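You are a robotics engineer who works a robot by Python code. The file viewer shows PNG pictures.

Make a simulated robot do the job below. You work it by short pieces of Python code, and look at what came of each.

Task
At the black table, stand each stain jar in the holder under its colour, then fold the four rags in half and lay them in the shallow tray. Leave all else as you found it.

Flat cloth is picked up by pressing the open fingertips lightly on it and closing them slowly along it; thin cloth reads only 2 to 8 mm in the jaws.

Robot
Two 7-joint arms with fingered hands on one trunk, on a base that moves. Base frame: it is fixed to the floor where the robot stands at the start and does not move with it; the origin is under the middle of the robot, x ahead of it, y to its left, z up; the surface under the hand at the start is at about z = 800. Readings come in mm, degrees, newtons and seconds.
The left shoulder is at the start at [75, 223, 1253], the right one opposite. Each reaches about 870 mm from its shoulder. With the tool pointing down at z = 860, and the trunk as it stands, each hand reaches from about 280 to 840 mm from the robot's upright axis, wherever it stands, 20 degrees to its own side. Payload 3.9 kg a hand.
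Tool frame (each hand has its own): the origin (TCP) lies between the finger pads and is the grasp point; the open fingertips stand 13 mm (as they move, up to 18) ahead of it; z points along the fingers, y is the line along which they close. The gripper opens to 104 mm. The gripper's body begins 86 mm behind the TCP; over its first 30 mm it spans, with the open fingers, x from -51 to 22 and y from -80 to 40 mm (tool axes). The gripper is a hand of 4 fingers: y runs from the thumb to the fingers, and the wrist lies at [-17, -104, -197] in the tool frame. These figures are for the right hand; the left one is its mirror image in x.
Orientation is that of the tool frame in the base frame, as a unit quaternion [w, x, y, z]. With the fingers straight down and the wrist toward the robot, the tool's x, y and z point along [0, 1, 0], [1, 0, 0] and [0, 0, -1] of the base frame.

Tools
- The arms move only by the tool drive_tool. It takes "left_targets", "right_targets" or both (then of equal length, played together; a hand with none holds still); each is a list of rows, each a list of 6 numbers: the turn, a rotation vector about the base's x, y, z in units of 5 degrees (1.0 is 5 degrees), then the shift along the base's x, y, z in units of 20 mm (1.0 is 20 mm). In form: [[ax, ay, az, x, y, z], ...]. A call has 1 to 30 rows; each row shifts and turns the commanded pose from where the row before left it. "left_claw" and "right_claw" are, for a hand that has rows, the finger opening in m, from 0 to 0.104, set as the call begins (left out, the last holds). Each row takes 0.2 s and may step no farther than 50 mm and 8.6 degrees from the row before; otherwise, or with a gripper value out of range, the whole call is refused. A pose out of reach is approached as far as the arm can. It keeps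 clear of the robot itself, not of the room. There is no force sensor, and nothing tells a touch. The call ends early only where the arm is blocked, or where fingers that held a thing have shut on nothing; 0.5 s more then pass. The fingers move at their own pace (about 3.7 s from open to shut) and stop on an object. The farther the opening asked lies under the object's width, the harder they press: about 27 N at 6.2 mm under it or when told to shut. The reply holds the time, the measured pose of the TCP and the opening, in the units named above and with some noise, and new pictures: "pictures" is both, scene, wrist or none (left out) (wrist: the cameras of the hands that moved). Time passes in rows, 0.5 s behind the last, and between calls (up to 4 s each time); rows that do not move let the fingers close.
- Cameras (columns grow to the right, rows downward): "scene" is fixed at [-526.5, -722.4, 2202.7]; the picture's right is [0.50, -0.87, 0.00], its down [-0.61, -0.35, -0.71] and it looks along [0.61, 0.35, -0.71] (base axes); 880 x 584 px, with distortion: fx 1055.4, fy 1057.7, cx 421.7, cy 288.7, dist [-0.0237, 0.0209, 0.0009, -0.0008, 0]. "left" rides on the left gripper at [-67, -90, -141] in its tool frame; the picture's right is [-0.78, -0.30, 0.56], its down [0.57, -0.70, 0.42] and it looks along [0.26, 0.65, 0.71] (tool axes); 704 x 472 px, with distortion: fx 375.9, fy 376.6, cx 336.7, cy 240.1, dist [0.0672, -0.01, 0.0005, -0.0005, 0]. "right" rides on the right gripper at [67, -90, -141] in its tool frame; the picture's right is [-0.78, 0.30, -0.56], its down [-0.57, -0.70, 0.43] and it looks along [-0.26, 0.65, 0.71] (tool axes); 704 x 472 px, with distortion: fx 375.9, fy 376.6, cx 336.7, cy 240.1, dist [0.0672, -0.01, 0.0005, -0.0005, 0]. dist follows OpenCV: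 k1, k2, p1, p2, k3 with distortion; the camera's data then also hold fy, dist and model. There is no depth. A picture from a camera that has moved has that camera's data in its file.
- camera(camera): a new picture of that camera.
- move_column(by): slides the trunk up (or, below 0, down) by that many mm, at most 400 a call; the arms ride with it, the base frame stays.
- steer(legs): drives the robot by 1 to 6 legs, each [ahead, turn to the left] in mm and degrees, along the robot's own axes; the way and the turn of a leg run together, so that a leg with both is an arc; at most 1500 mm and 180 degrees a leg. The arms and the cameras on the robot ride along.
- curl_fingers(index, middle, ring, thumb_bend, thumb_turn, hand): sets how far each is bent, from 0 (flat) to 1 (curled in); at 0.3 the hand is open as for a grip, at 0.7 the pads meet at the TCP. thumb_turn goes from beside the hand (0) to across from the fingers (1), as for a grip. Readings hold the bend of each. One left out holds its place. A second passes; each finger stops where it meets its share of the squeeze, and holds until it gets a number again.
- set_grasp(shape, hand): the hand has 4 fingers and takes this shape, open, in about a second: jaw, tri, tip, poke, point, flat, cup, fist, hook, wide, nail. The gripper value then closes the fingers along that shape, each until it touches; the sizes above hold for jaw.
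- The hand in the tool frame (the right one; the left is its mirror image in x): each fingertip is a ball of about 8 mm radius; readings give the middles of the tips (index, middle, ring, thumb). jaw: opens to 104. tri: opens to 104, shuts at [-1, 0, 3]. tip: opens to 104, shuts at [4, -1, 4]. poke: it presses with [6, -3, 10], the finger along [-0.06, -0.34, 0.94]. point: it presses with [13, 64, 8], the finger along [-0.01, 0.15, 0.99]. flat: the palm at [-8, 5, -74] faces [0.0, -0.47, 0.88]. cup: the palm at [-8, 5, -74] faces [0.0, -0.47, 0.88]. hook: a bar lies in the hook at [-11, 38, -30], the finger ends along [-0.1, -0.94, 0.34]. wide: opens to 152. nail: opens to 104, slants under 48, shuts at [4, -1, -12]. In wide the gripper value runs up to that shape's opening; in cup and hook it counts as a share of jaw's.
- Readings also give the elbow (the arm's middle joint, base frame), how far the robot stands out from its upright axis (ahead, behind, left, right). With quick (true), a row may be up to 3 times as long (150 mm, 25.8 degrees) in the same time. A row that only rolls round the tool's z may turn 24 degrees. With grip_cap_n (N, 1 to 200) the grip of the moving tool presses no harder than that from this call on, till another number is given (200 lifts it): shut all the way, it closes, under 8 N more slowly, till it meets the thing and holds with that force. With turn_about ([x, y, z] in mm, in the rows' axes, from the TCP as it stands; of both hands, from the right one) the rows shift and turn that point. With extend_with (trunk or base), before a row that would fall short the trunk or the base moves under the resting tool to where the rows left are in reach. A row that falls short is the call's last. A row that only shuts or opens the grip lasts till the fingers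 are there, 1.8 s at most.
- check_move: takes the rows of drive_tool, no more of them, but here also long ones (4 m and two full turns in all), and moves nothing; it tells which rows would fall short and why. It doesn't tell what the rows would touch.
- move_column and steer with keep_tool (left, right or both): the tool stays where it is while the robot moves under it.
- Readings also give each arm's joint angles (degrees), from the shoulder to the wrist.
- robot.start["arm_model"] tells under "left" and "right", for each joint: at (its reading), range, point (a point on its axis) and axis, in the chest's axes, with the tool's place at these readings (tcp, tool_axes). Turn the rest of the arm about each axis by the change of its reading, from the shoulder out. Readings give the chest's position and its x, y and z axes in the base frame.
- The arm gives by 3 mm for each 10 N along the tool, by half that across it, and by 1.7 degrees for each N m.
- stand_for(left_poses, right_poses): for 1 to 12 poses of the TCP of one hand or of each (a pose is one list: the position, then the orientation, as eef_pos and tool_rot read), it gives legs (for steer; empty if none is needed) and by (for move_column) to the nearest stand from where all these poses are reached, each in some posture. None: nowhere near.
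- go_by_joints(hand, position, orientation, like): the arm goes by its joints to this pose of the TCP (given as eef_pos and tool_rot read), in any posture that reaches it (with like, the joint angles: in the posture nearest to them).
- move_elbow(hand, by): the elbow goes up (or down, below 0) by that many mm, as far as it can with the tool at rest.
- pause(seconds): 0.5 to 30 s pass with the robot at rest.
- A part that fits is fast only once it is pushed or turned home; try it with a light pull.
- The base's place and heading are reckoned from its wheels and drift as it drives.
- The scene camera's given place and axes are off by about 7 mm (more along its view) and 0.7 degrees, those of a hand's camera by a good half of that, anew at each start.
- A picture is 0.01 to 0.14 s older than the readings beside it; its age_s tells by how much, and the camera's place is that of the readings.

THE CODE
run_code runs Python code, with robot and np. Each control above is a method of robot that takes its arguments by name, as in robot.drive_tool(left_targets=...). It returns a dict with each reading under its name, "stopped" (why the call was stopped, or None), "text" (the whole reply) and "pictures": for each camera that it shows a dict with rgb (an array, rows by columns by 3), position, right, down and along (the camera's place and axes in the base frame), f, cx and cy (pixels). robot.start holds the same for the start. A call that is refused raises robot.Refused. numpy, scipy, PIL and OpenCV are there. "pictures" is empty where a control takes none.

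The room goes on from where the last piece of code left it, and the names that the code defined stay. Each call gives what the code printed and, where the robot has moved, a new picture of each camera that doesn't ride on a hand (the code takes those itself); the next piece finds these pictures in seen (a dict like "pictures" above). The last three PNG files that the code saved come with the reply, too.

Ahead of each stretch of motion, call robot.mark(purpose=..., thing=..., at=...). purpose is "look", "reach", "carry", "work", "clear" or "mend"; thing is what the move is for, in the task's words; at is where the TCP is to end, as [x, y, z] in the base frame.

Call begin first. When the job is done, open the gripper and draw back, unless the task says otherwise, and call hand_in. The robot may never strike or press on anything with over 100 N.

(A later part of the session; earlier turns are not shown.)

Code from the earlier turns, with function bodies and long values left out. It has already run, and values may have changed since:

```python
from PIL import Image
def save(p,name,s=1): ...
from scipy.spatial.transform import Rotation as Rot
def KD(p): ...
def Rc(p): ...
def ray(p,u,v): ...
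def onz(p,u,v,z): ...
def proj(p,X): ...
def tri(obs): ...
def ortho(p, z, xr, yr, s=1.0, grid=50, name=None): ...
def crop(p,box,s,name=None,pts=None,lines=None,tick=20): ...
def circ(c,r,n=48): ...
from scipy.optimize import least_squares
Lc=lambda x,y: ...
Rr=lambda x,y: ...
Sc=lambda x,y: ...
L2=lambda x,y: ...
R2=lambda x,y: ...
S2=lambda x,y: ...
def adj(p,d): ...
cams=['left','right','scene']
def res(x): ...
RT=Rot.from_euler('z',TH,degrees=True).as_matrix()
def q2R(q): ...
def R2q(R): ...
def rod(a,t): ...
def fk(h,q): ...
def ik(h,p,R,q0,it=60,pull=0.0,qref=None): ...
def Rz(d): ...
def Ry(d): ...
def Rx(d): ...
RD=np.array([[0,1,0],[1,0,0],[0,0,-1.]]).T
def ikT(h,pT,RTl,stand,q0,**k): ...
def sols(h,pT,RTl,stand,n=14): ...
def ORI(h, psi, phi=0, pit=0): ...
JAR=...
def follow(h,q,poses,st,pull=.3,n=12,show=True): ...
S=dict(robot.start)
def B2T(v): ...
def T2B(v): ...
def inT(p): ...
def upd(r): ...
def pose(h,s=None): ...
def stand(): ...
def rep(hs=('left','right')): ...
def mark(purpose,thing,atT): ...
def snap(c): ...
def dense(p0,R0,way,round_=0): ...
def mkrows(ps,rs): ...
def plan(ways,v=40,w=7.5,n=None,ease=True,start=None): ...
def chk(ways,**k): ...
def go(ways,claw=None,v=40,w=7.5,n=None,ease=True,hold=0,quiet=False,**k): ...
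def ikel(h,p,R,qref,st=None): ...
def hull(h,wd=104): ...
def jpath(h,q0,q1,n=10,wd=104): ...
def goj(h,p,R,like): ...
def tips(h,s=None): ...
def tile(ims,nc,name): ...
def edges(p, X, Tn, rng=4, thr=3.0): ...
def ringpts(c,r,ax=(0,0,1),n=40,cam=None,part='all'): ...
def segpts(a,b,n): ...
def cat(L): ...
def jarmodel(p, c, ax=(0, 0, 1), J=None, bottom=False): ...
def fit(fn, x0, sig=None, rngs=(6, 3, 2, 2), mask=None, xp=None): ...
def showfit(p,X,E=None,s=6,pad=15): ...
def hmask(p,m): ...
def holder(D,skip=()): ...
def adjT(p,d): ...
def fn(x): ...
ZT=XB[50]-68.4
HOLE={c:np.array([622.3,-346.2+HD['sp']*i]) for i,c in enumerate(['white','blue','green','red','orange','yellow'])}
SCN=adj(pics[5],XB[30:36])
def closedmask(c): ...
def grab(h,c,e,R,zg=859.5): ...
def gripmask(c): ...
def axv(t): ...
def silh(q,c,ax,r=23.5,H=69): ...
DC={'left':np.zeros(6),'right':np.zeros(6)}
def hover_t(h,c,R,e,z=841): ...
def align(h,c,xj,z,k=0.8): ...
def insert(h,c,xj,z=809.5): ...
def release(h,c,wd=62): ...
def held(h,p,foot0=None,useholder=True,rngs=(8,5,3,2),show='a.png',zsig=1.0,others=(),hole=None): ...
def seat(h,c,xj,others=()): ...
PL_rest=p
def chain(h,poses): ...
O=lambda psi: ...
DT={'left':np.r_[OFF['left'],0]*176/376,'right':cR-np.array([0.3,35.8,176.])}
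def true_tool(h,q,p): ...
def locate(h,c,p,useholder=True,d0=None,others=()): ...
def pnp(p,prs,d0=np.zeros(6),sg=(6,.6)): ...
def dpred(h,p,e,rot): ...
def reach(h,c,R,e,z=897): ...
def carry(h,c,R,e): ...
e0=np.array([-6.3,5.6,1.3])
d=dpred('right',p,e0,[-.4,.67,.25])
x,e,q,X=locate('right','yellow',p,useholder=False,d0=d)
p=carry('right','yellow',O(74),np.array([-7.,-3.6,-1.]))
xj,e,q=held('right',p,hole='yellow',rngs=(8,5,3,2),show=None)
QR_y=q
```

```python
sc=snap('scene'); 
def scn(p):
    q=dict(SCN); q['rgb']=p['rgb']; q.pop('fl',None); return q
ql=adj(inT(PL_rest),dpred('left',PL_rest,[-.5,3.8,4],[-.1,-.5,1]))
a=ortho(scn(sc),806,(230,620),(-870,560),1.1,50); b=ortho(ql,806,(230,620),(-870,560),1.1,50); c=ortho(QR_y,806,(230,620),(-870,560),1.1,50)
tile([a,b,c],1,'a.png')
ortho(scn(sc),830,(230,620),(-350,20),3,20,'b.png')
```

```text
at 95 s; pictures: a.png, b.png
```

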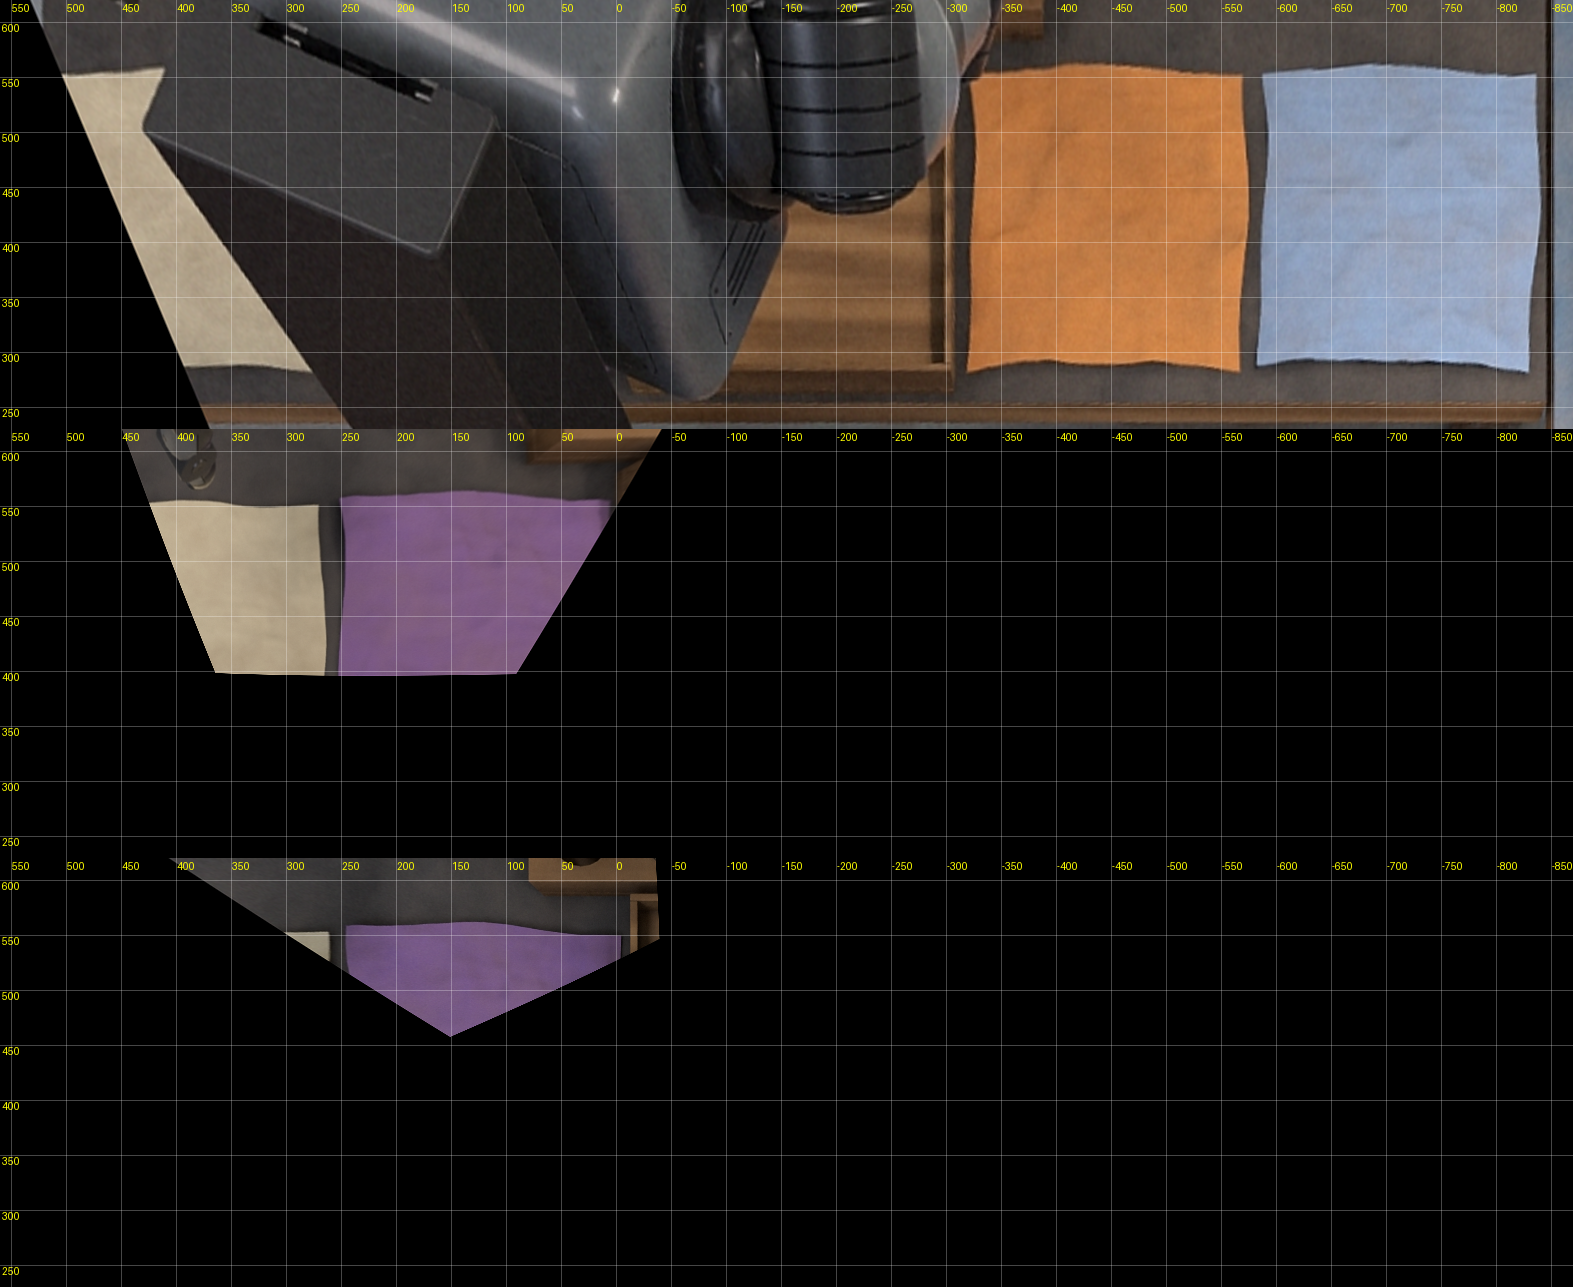

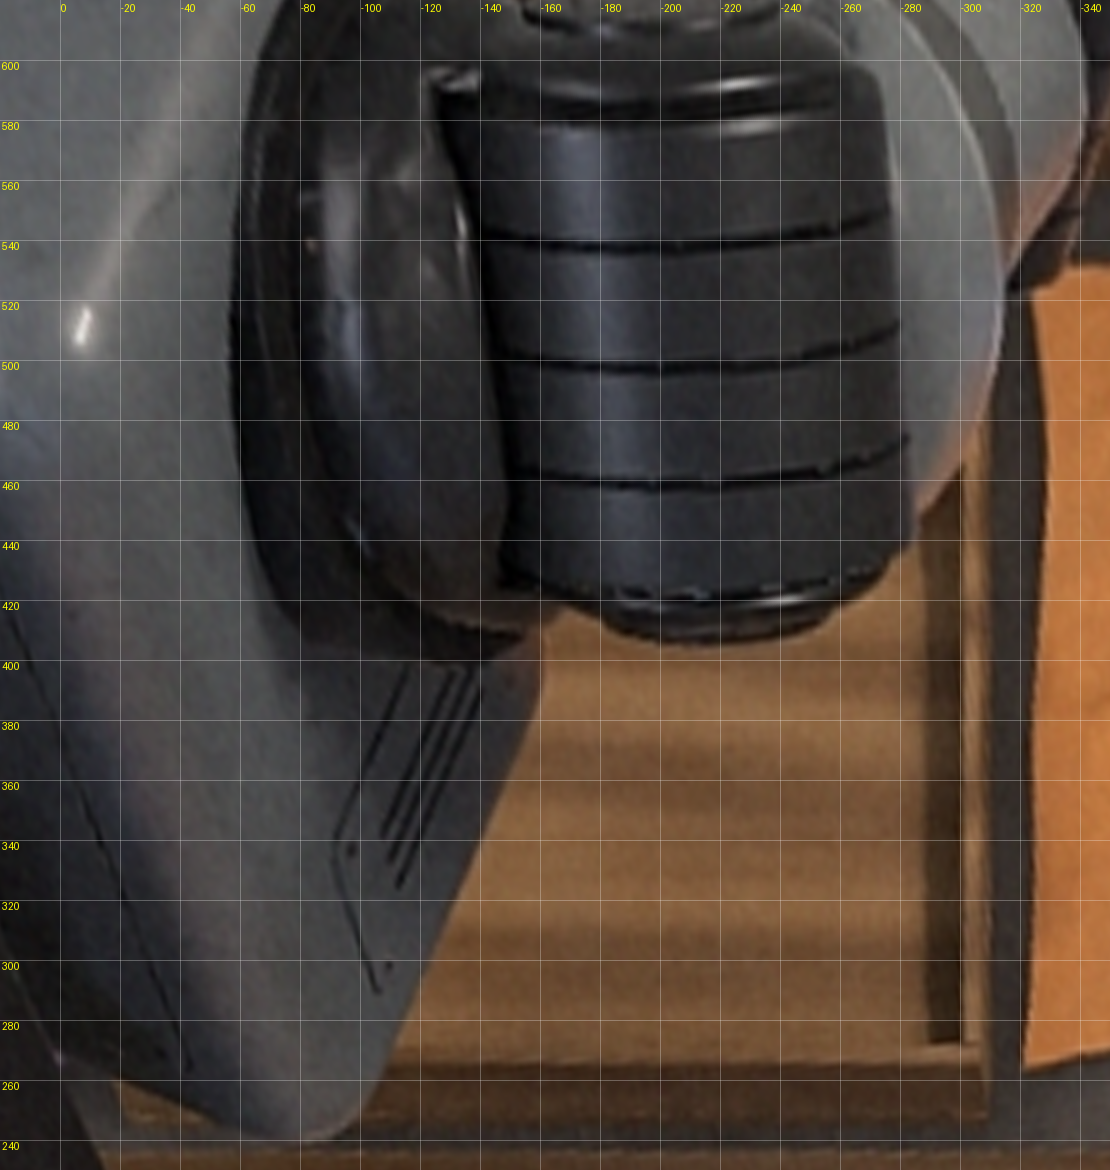

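```python
def pair(a,b,z,pit=0,half=85,psi=0,phi=0):
    return {h:(np.array([a,b+s*half,z],float),Ry(-pit)@ORI(h,psi,phi)) for h,s in [('left',1),('right',-1)]}
def vcheck(st,prs,show=True):
    a,b,hd,zc=stand(); M=Rz(hd-st[2]); rows={}
    for h in ['left','right']:
        p0,R0=pose(h); ps=[p0]+[M@(x[h][0]-[st[0],st[1],0])+[a,b,0] for x in prs]; rs=Rot.from_matrix([R0]+[M@x[h][1] for x in prs])
        rows[h+'_targets']=mkrows(ps,rs)
    r=robot.check_move(**rows); t='\n'.join(l for l in r['text'].split('\n') if 'fingertips' not in l)
    if show: print(st,t[:700])
    return t
for half,psi in [(70,0),(80,0),(90,0),(100,0),(75,10),(80,10)]:
    k=dict(half=half,psi=psi); print(k)
    vcheck((-90,110,0),[pair(423,124,900,half=140),pair(423,124,900,**k),pair(423,124,818,**k)])
```

```text
{'half': 70, 'psi': 0}
(-90, 110, 0) every row is in reach
{'half': 80, 'psi': 0}
(-90, 110, 0) every row is in reach
{'half': 90, 'psi': 0}
(-90, 110, 0) every row is in reach
{'half': 100, 'psi': 0}
(-90, 110, 0) every row is in reach
{'half': 75, 'psi': 10}
(-90, 110, 0) every row is in reach
{'half': 80, 'psi': 10}
(-90, 110, 0) every row is in reach
at 95 s; pictures: scene
```

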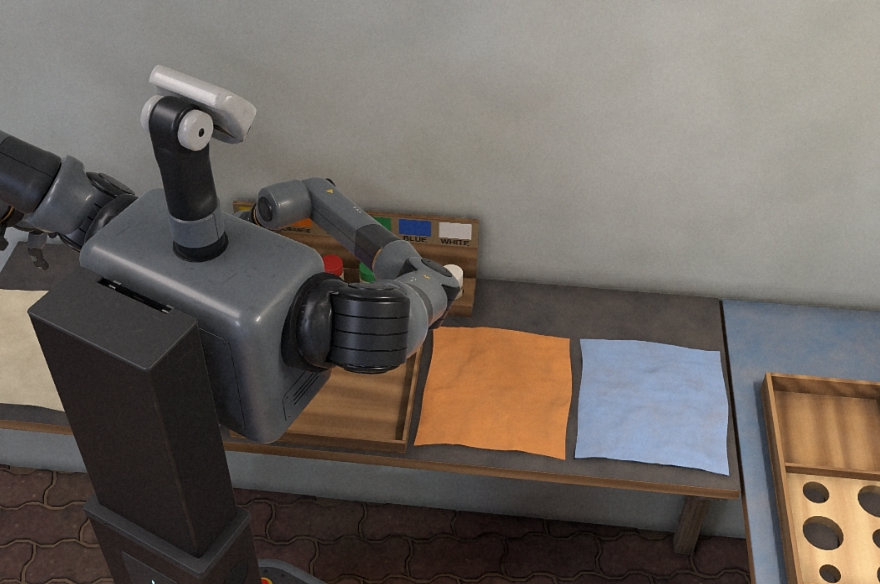

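```python
k=dict(half=90)
def seqs(bs,folds):
    out=[]
    for b,f in zip(bs,folds):
        out.append([pair(423,b,880,**k),pair(423,b,818,**k),pair(440,b,960,5,**k),pair(f+120,-160,950,15,**k),pair(f+28,-160,835,35,**k),pair(f-10,-160,865,35,**k)])
    return out
for st in [(-90,110,0),(-60,100,0),(-90,40,8),(-70,30,12)]:
    A,B=seqs([124,390],[432,285])
    vcheck(st,[pair(423,124,900,half=140)]+A+B)
```

```text
(-90, 110, 0) every row is in reach
(-60, 100, 0) left hand would fall short: row 5 (row 5: the arm would meet the other arm; short by 184.0 mm and 6.0 degrees; another posture of the arm reaches the last pose; with extend_with the robot looks for a place from which the rows are in reach)
(-90, 40, 8) left hand would fall short: row 5 (row 5: the arm would meet the other arm; short by 181.0 mm and 6.0 degrees; another posture of the arm reaches the last pose; with extend_with the robot looks for a place from which the rows are in reach)
(-70, 30, 12) left hand would fall short: row 5 (row 5: the arm would meet the other arm; short by 195.0 mm and 7.0 degrees; another posture of the arm reaches the last pose; with extend_with the robot looks for a place from which the rows are in reach)
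at 95 s; pictures: scene
```

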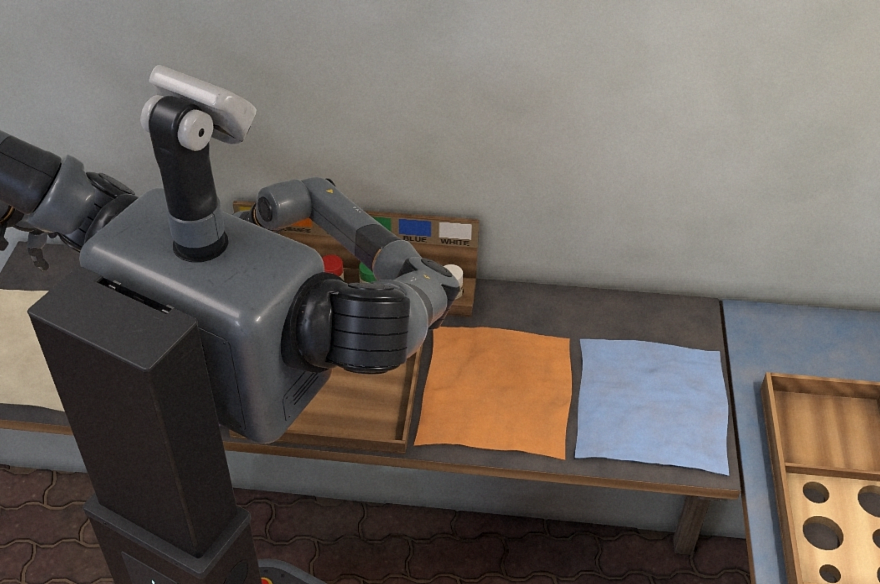

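```python
release('right','yellow',54)
def legpath(st,legs,n=8):
    a,b,hd=st[:3]; out=[(a,b,hd)]
    for L,t in legs:
        for i in range(n*5):
            hd+=t/(n*10); a+=L/(n*5)*np.cos(np.radians(hd)); b+=L/(n*5)*np.sin(np.radians(hd)); hd+=t/(n*10)
            if i%5==4: out.append((a,b,hd))
    return np.array(out)
st0=stand(); goal=np.array([-90,110,0])
def mk(x): return [[-50,x[0]],[x[1],0],[-50,x[2]]]
s=least_squares(lambda x:legpath(st0,mk(x))[-1]-goal,[-20,-170,43]); legsL=mk(s.x); print(legsL)
p0,R0=pose('right'); pl0,Rl0=pose('left')
way={'right':[(p0+[-3,0,34],R0),(p0+[-22,-25,68],O(55)),([585,-66,955],ORI('right',0,-5))],
     'left':[(pl0+[10,-15,2],Rl0),(pl0+[40,-60,8],Rl0),([590,222,945],ORI('left',45,0))]}
tr=chk(way)
for h in way: print(h,max((hull(h,54)@Rr.as_matrix().T+pp)[:,0].max() for pp,Rr in zip(*tr[h])))
mark('clear','yellow stain jar',way['right'][-1][0]); go(way,v=30)
for h in way:
    p_,R_=pose(h); Hc=(hull(h,54)@R_.T+p_-[st0[0],st0[1],0])@Rz(st0[2])
    print(h,max((Hc@Rz(hd).T)[:,0].max()+a for a,b,hd in legpath(st0,legsL)))
p=snap('right'); save(p,'a.png',1.5)
```

```text
opened 53.8
[[-50, np.float64(-20.143473508043066)], [np.float64(-167.71671837220495), 0], [-50, np.float64(43.243082605404666)]]
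12 rows: every row is in reach
left fingertips at the last pose, as now bent (base frame): [[484.0, 414.0, 941.0], [492.0, 433.0, 941.0], [460.0, 466.0, 999.0], [422.0, 449.0, 942.0]]
right fingertips at the last pose, as now bent (base frame): [[591.0, 191.0, 950.0], [599.0, 171.0, 952.0], [567.0, 143.0, 1012.0], [531.0, 154.0, 952.0]]
right 670.5269795620089
left 655.7609306503489
right [584.4 -66.2 954.8] y [1.0, 0.0, -0.01] z [-0.01, -0.09, -1.0] w 53.9 q [119.0, 14.0, -117.0, 112.0, 53.0, -51.0, 120.0] el [ 384. -310. 1388.]
left [590.6 221.7 945.2] y [0.71, -0.71, -0.0] z [-0.0, 0.0, -1.0] w 54.2 q [41.0, 134.0, -102.0, 135.0, 29.0, 9.0, 46.0] el [ 309.  368. 1408.]
t 101.8 stand [ 119.1  -50.3  -23.1 1252.6]
right 643.9248317952141
left 678.3568997529961
at 102 s; pictures: scene, a.png
```

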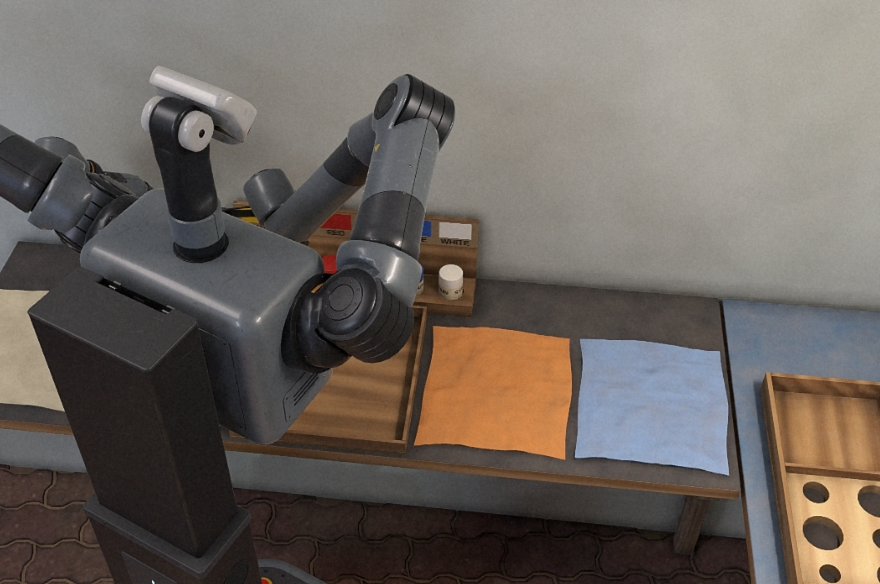

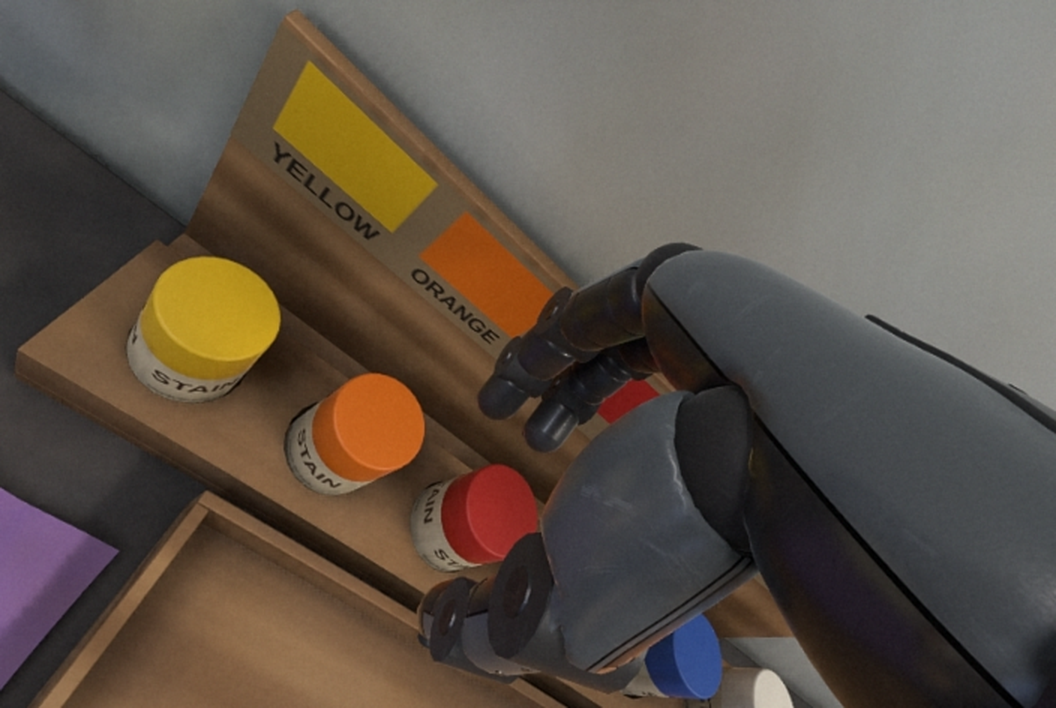

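```python
st0=stand()
def mk(x): return [[-130,float(x[0])],[float(x[1]),0],[-40,float(x[2])]]
s=least_squares(lambda x:legpath(st0,mk(x))[-1]-goal,[-20,-100,43]); legsL=mk(s.x); print(legsL)
am=[]
for h in ['left','right']:
    p_,R_=pose(h); Hc=(hull(h,54)@R_.T+p_-[st0[0],st0[1],0])@Rz(st0[2])
    am.append(max((Hc@Rz(hd).T)[:,0].max()+a for a,b,hd in legpath(st0,legsL)))
print(am); assert max(am)<665
mark('reach','cream rag',[350,290,955])
r=upd(robot.steer(legs=legsL)); rep()
P2={c:snap(c) for c in cams}; save(P2['left'],'a.png',1.6); save(P2['right'],'b.png',1.6)
```

```text
[[-130, -23.460002584252354], [-98.0372533014519, 0], [-40, 46.55961168158504]]
[np.float64(656.4128462125635), np.float64(643.924831795214)]
left [234.6 543.9 944.6] y [0.93, -0.36, 0.0] z [0.0, 0.0, -1.0] w 54.2 q [42.0, 134.0, -102.0, 135.0, 30.0, 9.0, 45.0] el [ -83.  565. 1408.]
right [345.2 278.1 954.8] y [0.91, 0.41, -0.01] z [0.03, -0.08, -1.0] w 53.9 q [119.0, 14.0, -117.0, 112.0, 53.0, -51.0, 119.0] el [ 260.  -25. 1388.]
t 106.5 stand [ -87.3  105.9    0.5 1252.5]
at 107 s; pictures: scene, a.png, b.png
```

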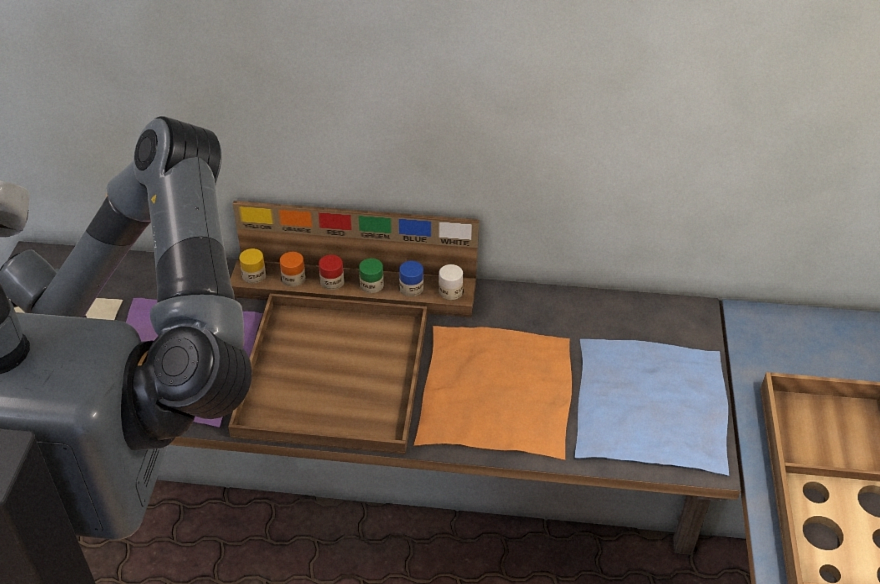

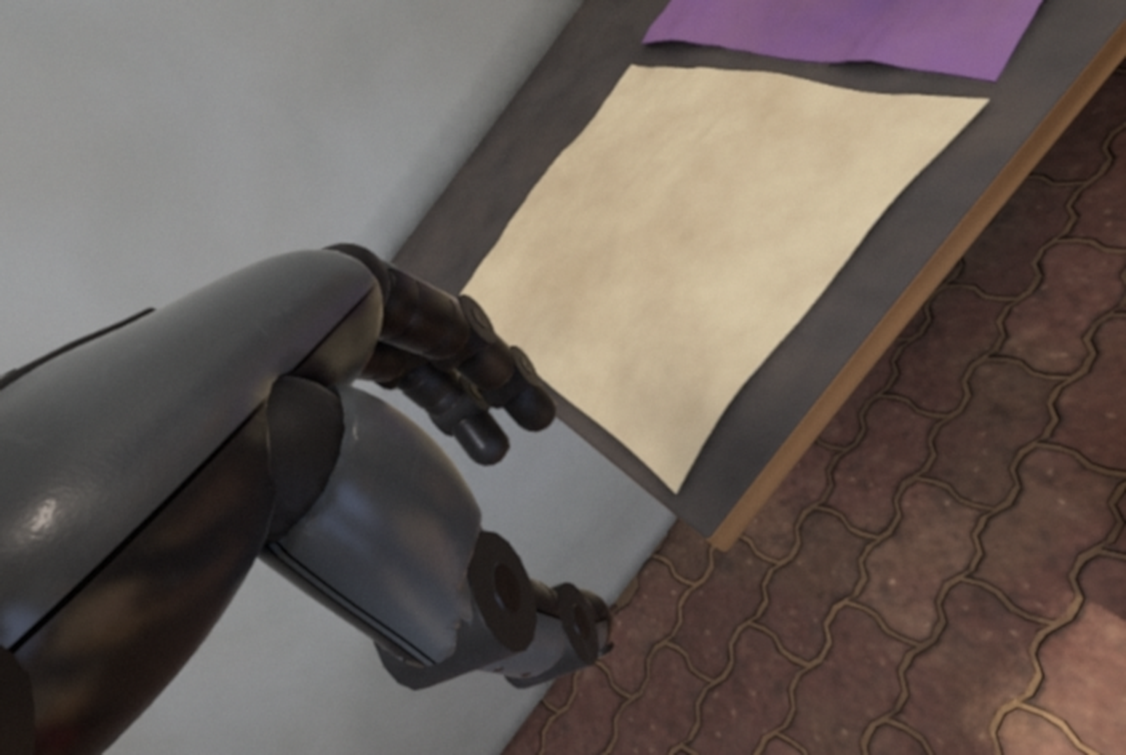

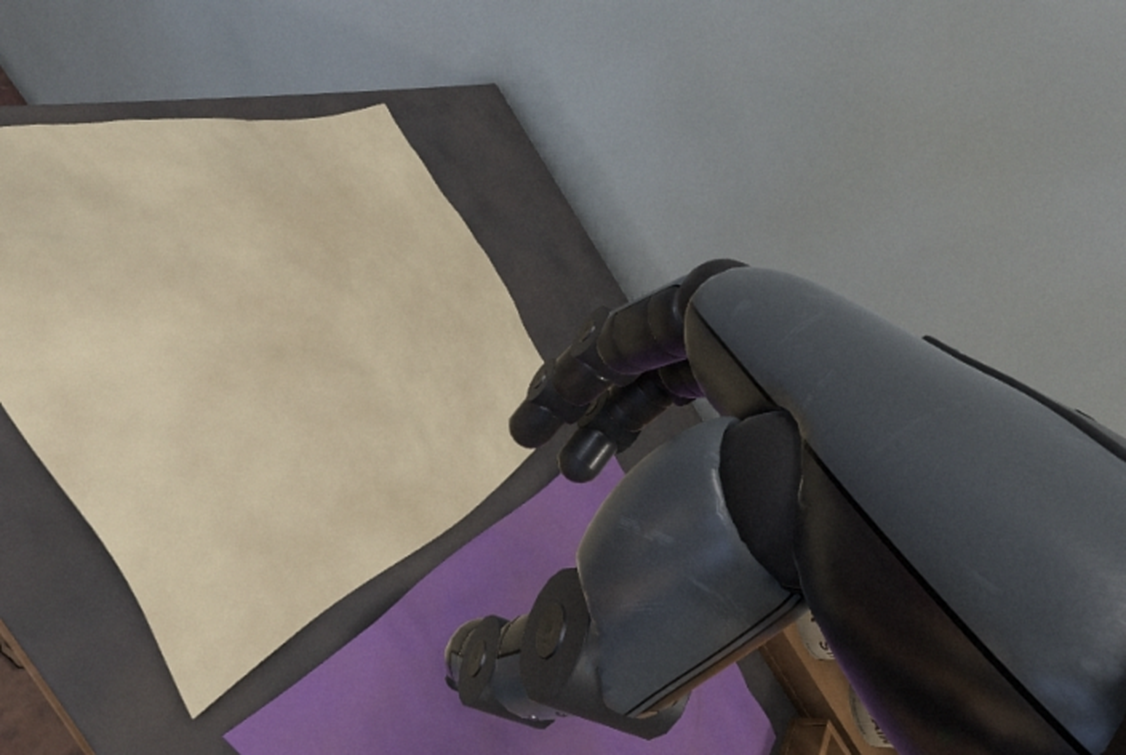

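```python
def cal(p):
    q=inT(p); q['position']=q['position']-Rc(q).T@DT[p['cam']]; return q
cl_,cr_=cal(P2['left']),cal(P2['right'])
f=lambda x,y:(x/1.6-.5,y/1.6-.5)
for nm,a,b in [('cream NR',f(991,98),f(193,718)),('purple NL',f(997,80),f(222,737))]:
    print(nm,*tri([(cl_,*a),(cr_,*b)]),onz(cl_,*a,803),onz(cr_,*b,806))
a=ortho(cl_,803,(220,710),(150,580),1.8,20); b=ortho(cr_,806,(220,710),(-50,580),1.8,20)
tile([a,b],2,'a.png')
ortho(scn(P2['scene']),806,(230,700),(-350,560),1.7,50,'b.png')
```

```text
cream NR [280.7 273.8 805.1] [3.5, 3.5] [278.6 270.5 803. ] [283.7 275.6 806. ]
purple NL [285.4 261.  802.2] [3.1, 3.1] [282.2 260.3 803. ] [287.6 263.2 806. ]
at 107 s; pictures: b.png
```

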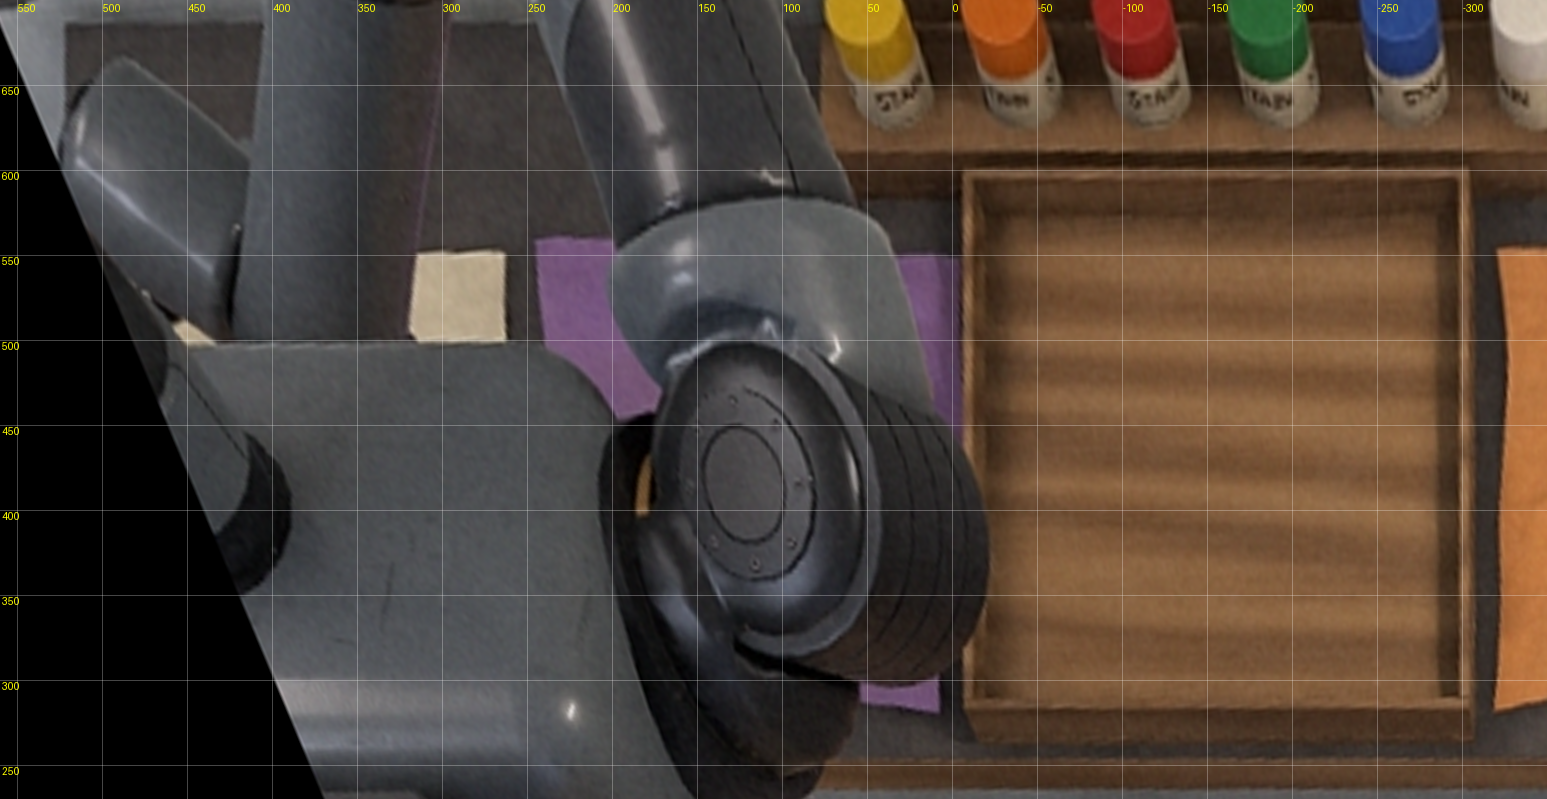

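View /workdir/runs/start0/a.png

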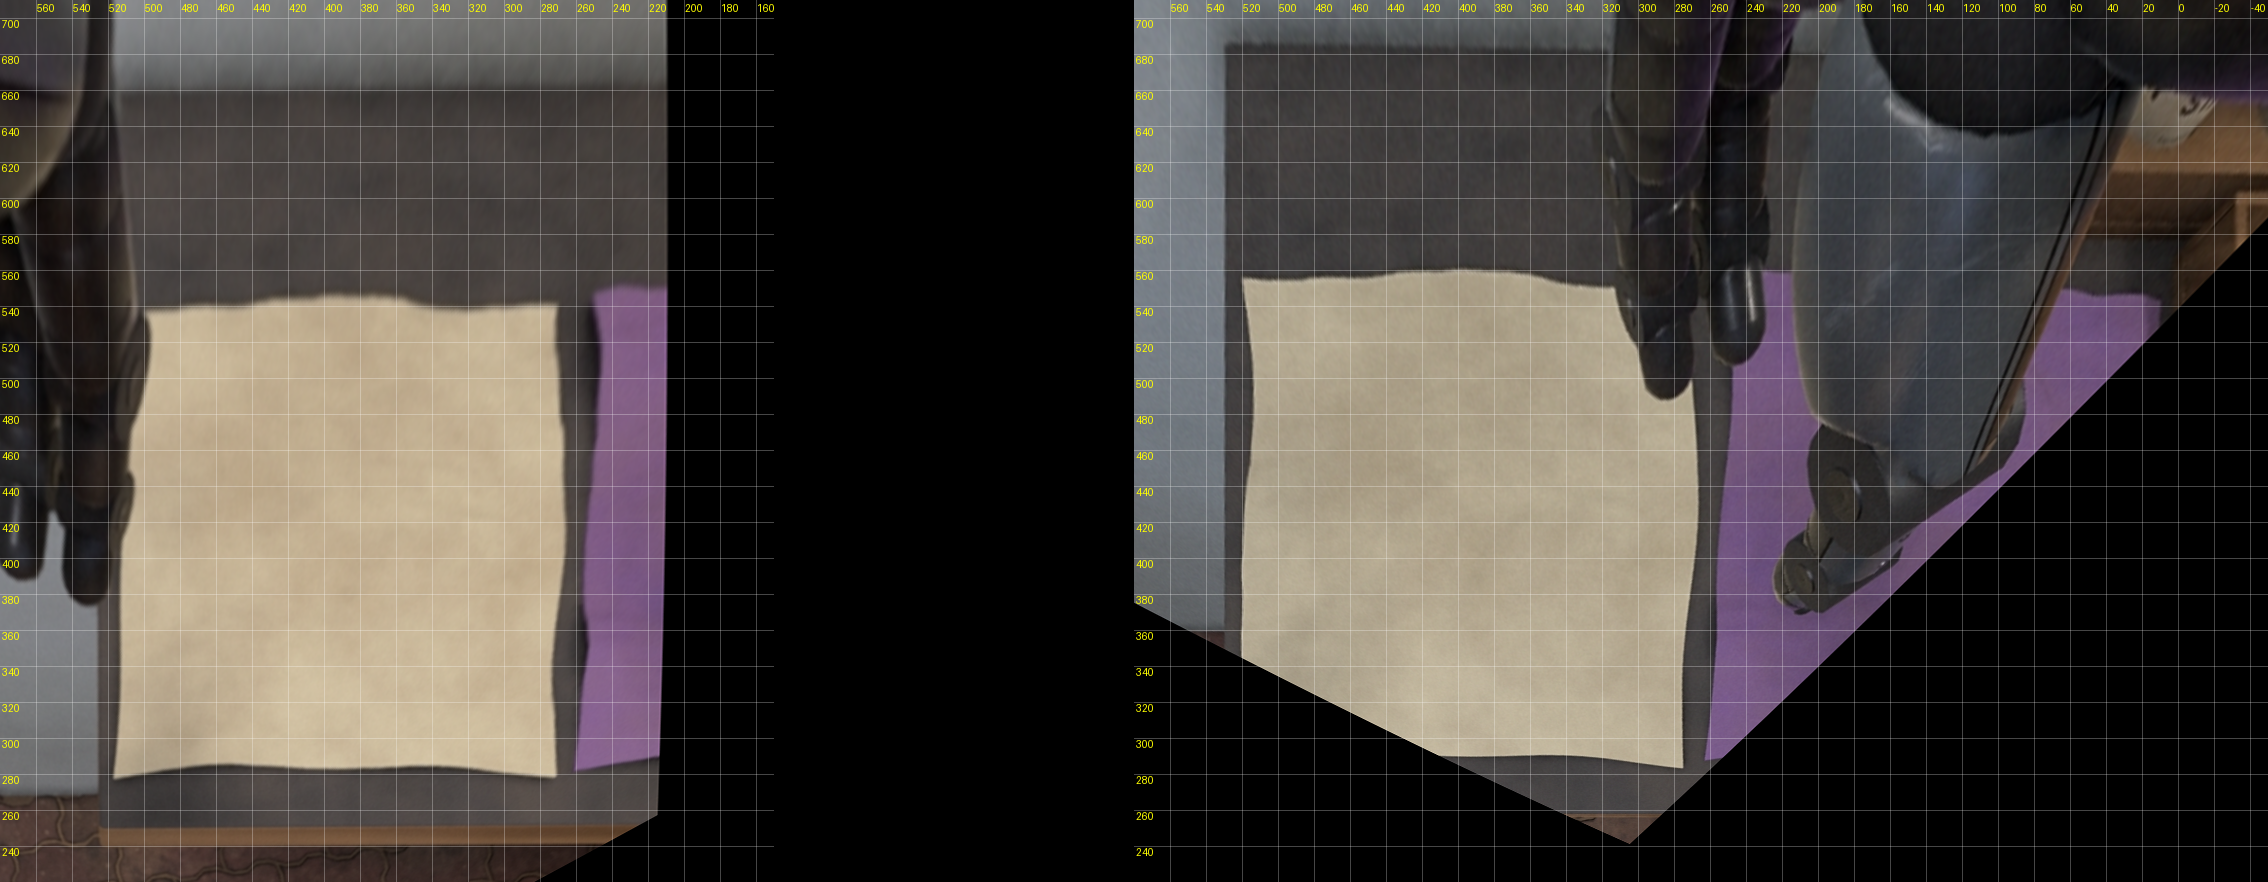

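```python
RL=ORI('left',0); RR=ORI('right',0)
tl=np.array([416,481,850.]); tr_=np.array([420,302,852.])
way={'left':[(tl+[-50,18,42],ORI('left',5)),(tl,RL)],'right':[(tr_+[-22,-7,42],ORI('right',5)),(tr_,RR)]}
chk(way); mark('reach','cream rag',tr_-[0,0,36]); go(way,v=36)
P3={c:snap(c) for c in ['left','right']}
print(P3['left']['S']['left_eef_pos'],P3['right']['S']['left_eef_pos'],list(robot.camera(camera='left').keys()))
tile([Image.fromarray(P3[c]['rgb']).resize((1056,708)) for c in P3],2,'a.png')
a=ortho(cal(P3['left']),801,(260,710),(200,560),2,20); b=ortho(cal(P3['right']),804,(260,710),(200,560),2,20); tile([a,b],2,'b.png')
```

```text
7 rows: every row is in reach
left fingertips at the last pose, as now bent (base frame): [[229.0, 610.0, 846.0], [221.0, 629.0, 846.0], [175.0, 630.0, 904.0], [160.0, 592.0, 847.0]]
right fingertips at the last pose, as now bent (base frame): [[295.0, 465.0, 848.0], [303.0, 446.0, 849.0], [273.0, 412.0, 906.0], [234.0, 428.0, 849.0]]
left [416.1 480.5 850.3] y [1.0, 0.0, 0.0] z [0.0, -0.0, -1.0] w 54.2 q [70.0, 90.0, -121.0, 109.0, -3.0, -20.0, 111.0] el [  93.  600. 1296.]
right [419.3 302.2 852. ] y [1.0, -0.0, 0.0] z [0.0, -0.0, -1.0] w 53.9 q [96.0, -0.0, -118.0, 81.0, 55.0, -59.0, 124.0] el [ 271.    4. 1255.]
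t 108.6 stand [ -88.7  106.2    0.5 1253.3]
[194.1, 605.3, 850.3] [194.1, 605.3, 850.3] ['stopped', 'text', 'taken', 'pictures']
at 109 s; pictures: scene, b.png
```

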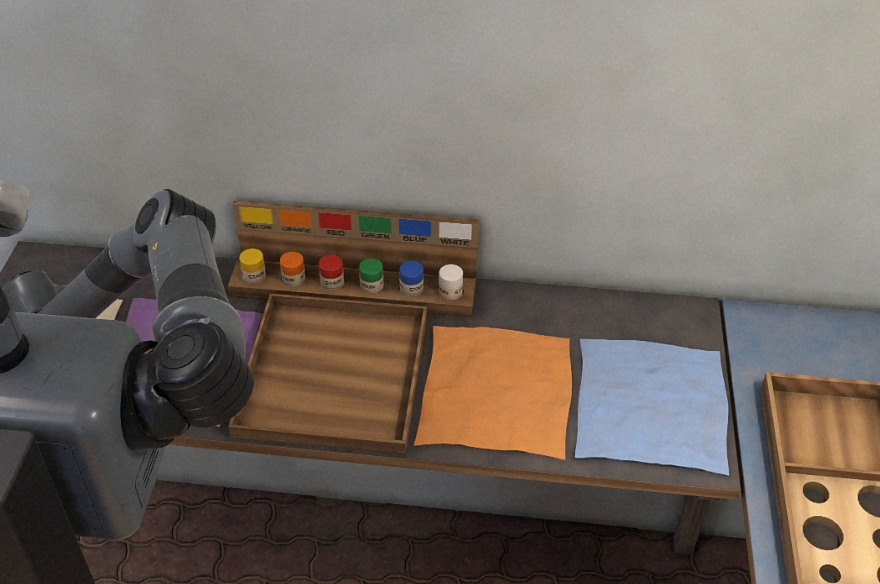

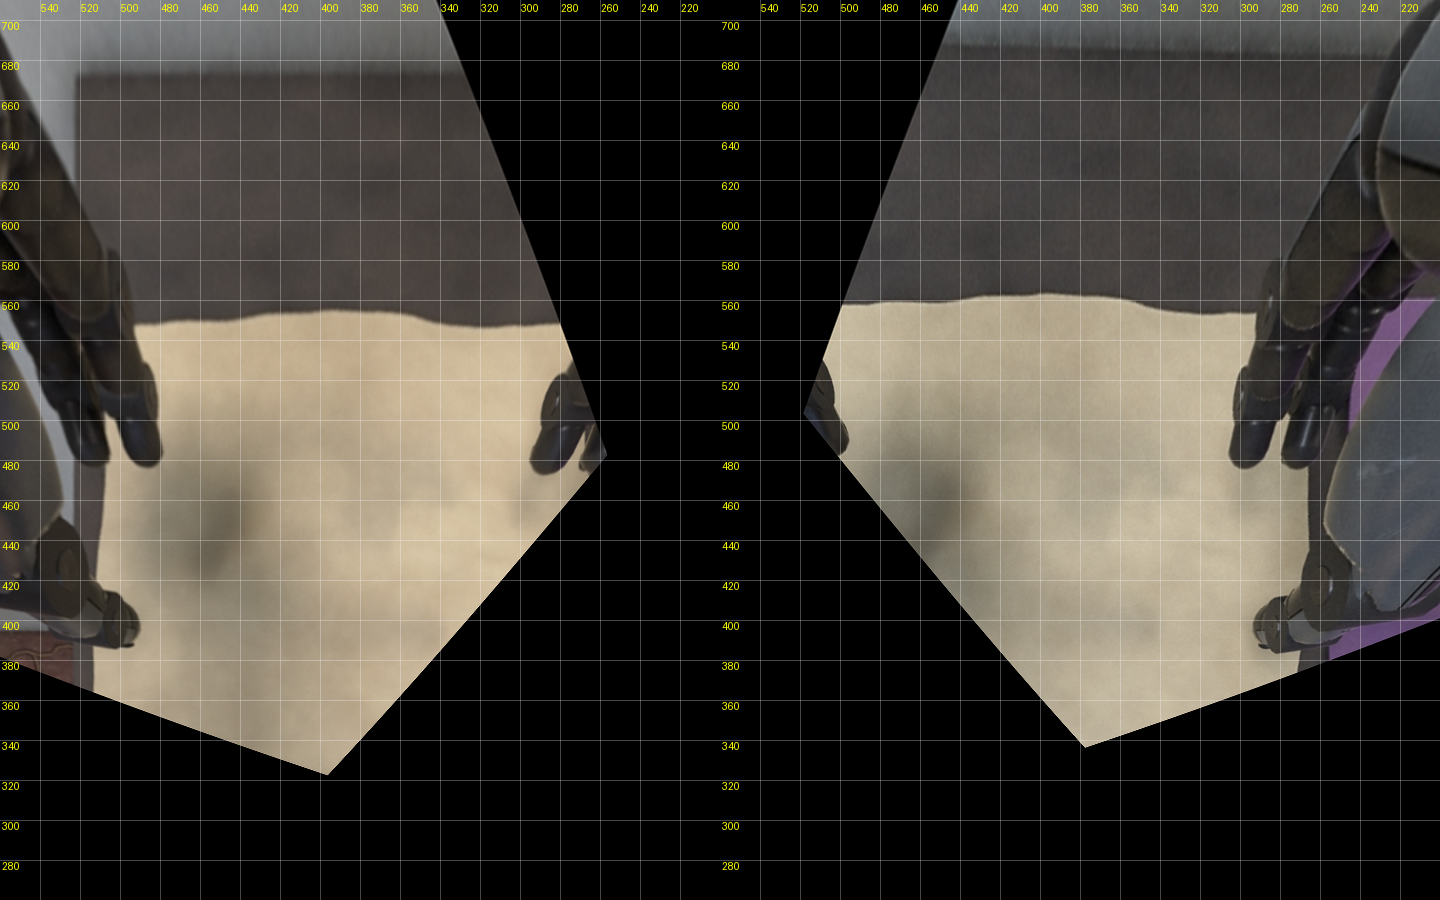

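```python
def zrep():
    for h in ['left','right']: print(h,pose(h)[0],S[h+'_width'],[S[h+'_fingertips'][i] for i in (0,1,3)],np.round(np.degrees(Rot.from_matrix(pose(h)[1]@RD.T).as_rotvec()),1))
def zoom2(name='a.png',s=3.2,box=(230,190,480,440)):
    P={c:snap(c) for c in ['left','right']}
    tile([crop(P['left'],box,s),crop(P['right'],(666-box[2],box[1]+15,666-box[0],min(472,box[3]+15)),s)],2,name); return P
zrep()
go({'left':[([417,480.5,813.5],RL)],'right':[([421,302,817.0],RR)]},v=9,quiet=True); zrep()
P4=zoom2()
```

```text
left [416.1 480.5 850.3] 54.2 [[-9.1, 34.9, 4.5], [10.8, 35.0, 4.4], [0.2, -36.2, 3.3]] [-0.1 -0.1  0.1]
right [419.3 302.2 852. ] 53.9 [[9.4, 34.1, 4.4], [-10.5, 34.0, 3.9], [-0.4, -36.2, 3.9]] [-0.1 -0.1 -0. ]
left [417.3 481.2 812.8] 54.2 [[-9.1, 34.9, 4.5], [10.8, 35.0, 4.4], [0.2, -36.2, 3.3]] [ 0.1 -0.1 -0. ]
right [421.5 301.7 817.3] 53.9 [[9.4, 34.1, 4.4], [-10.5, 34.0, 3.9], [-0.4, -36.2, 3.9]] [-0.1 -0.1 -0.1]
at 110 s; pictures: scene, a.png
```

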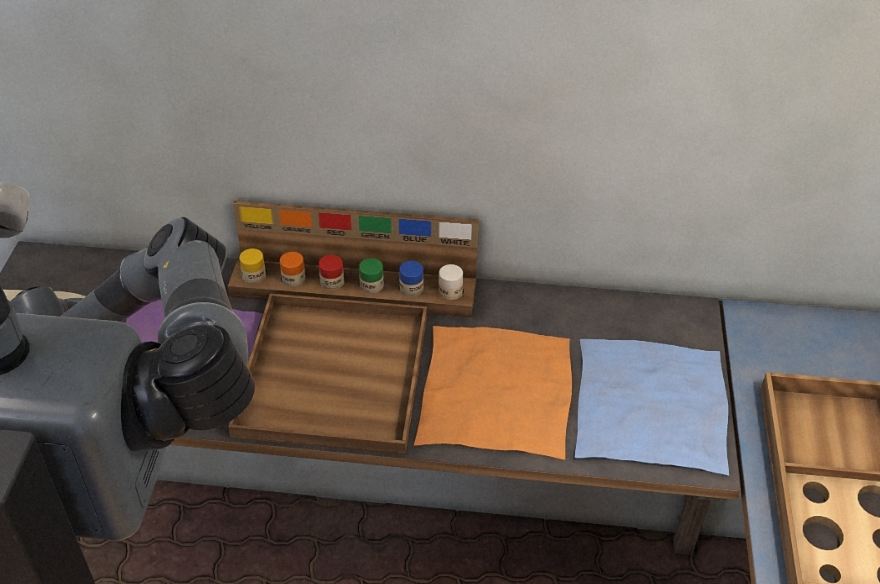

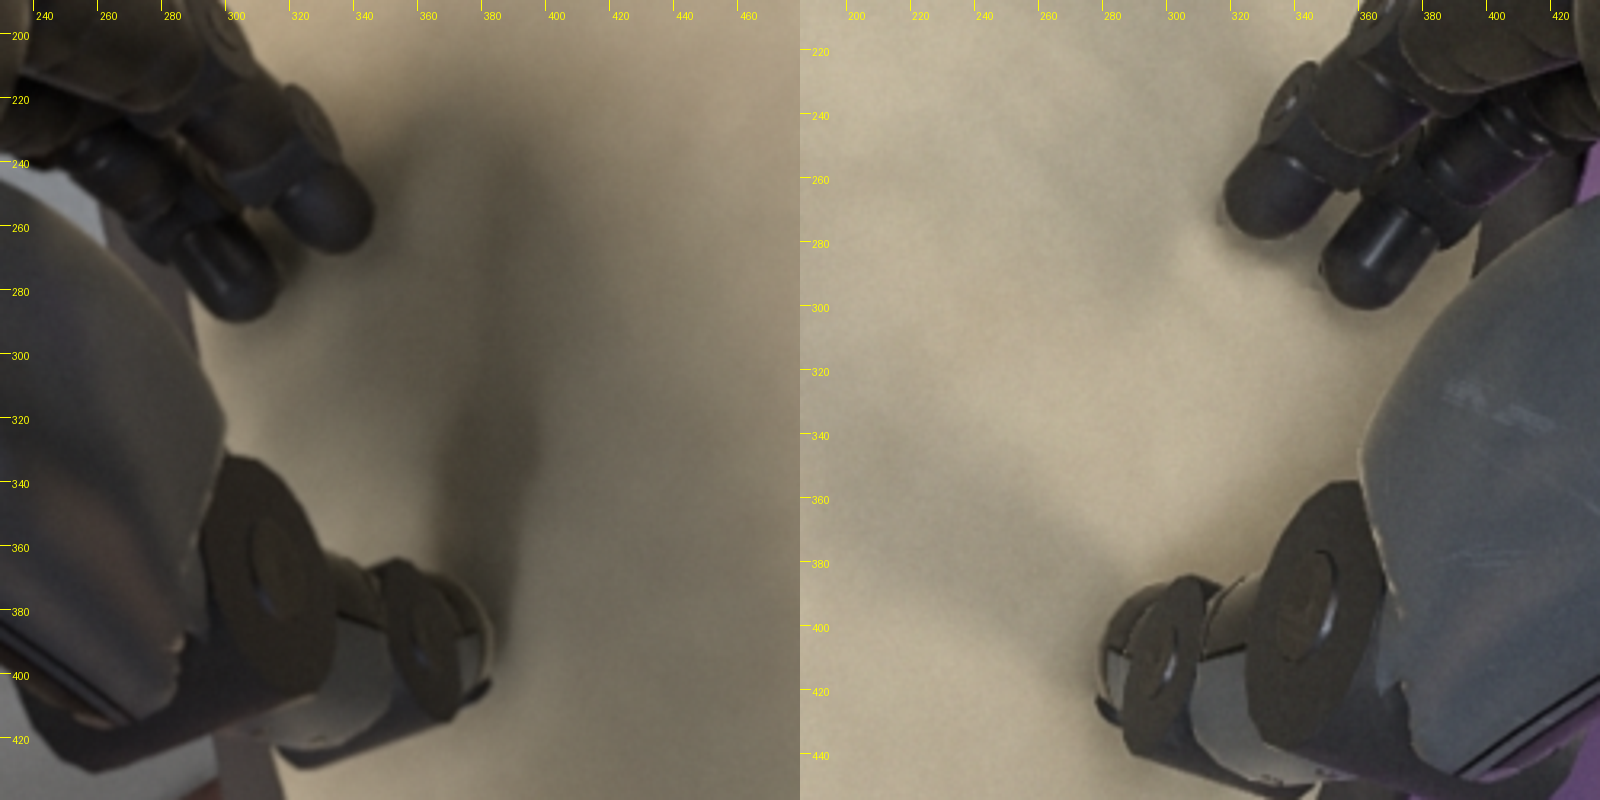

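```python
def rel(dl,dr,n=1,**k):
    f=lambda d:[[0.,0.,0.]+[float(x) for x in RT@np.array(d,float)/20/n]]*n
    a={}
    if dl is not None: a['left_targets']=f(dl)
    if dr is not None: a['right_targets']=f(dr)
    return upd(robot.drive_tool(**a,**k))
rel([0,0,-3],[0,0,-3]); zrep()
P5=zoom2()
```

```text
left [417.8 481.  810.8] 54.2 [[-9.1, 34.9, 4.5], [10.8, 35.0, 4.4], [0.2, -36.2, 3.3]] [ 0.  -0.3 -0. ]
right [421.3 301.7 815.5] 53.8 [[9.4, 34.1, 4.4], [-10.5, 34.9, 3.3], [-0.4, -36.2, 3.9]] [-0.1 -0.1 -0.1]
at 111 s; pictures: scene, a.png
```

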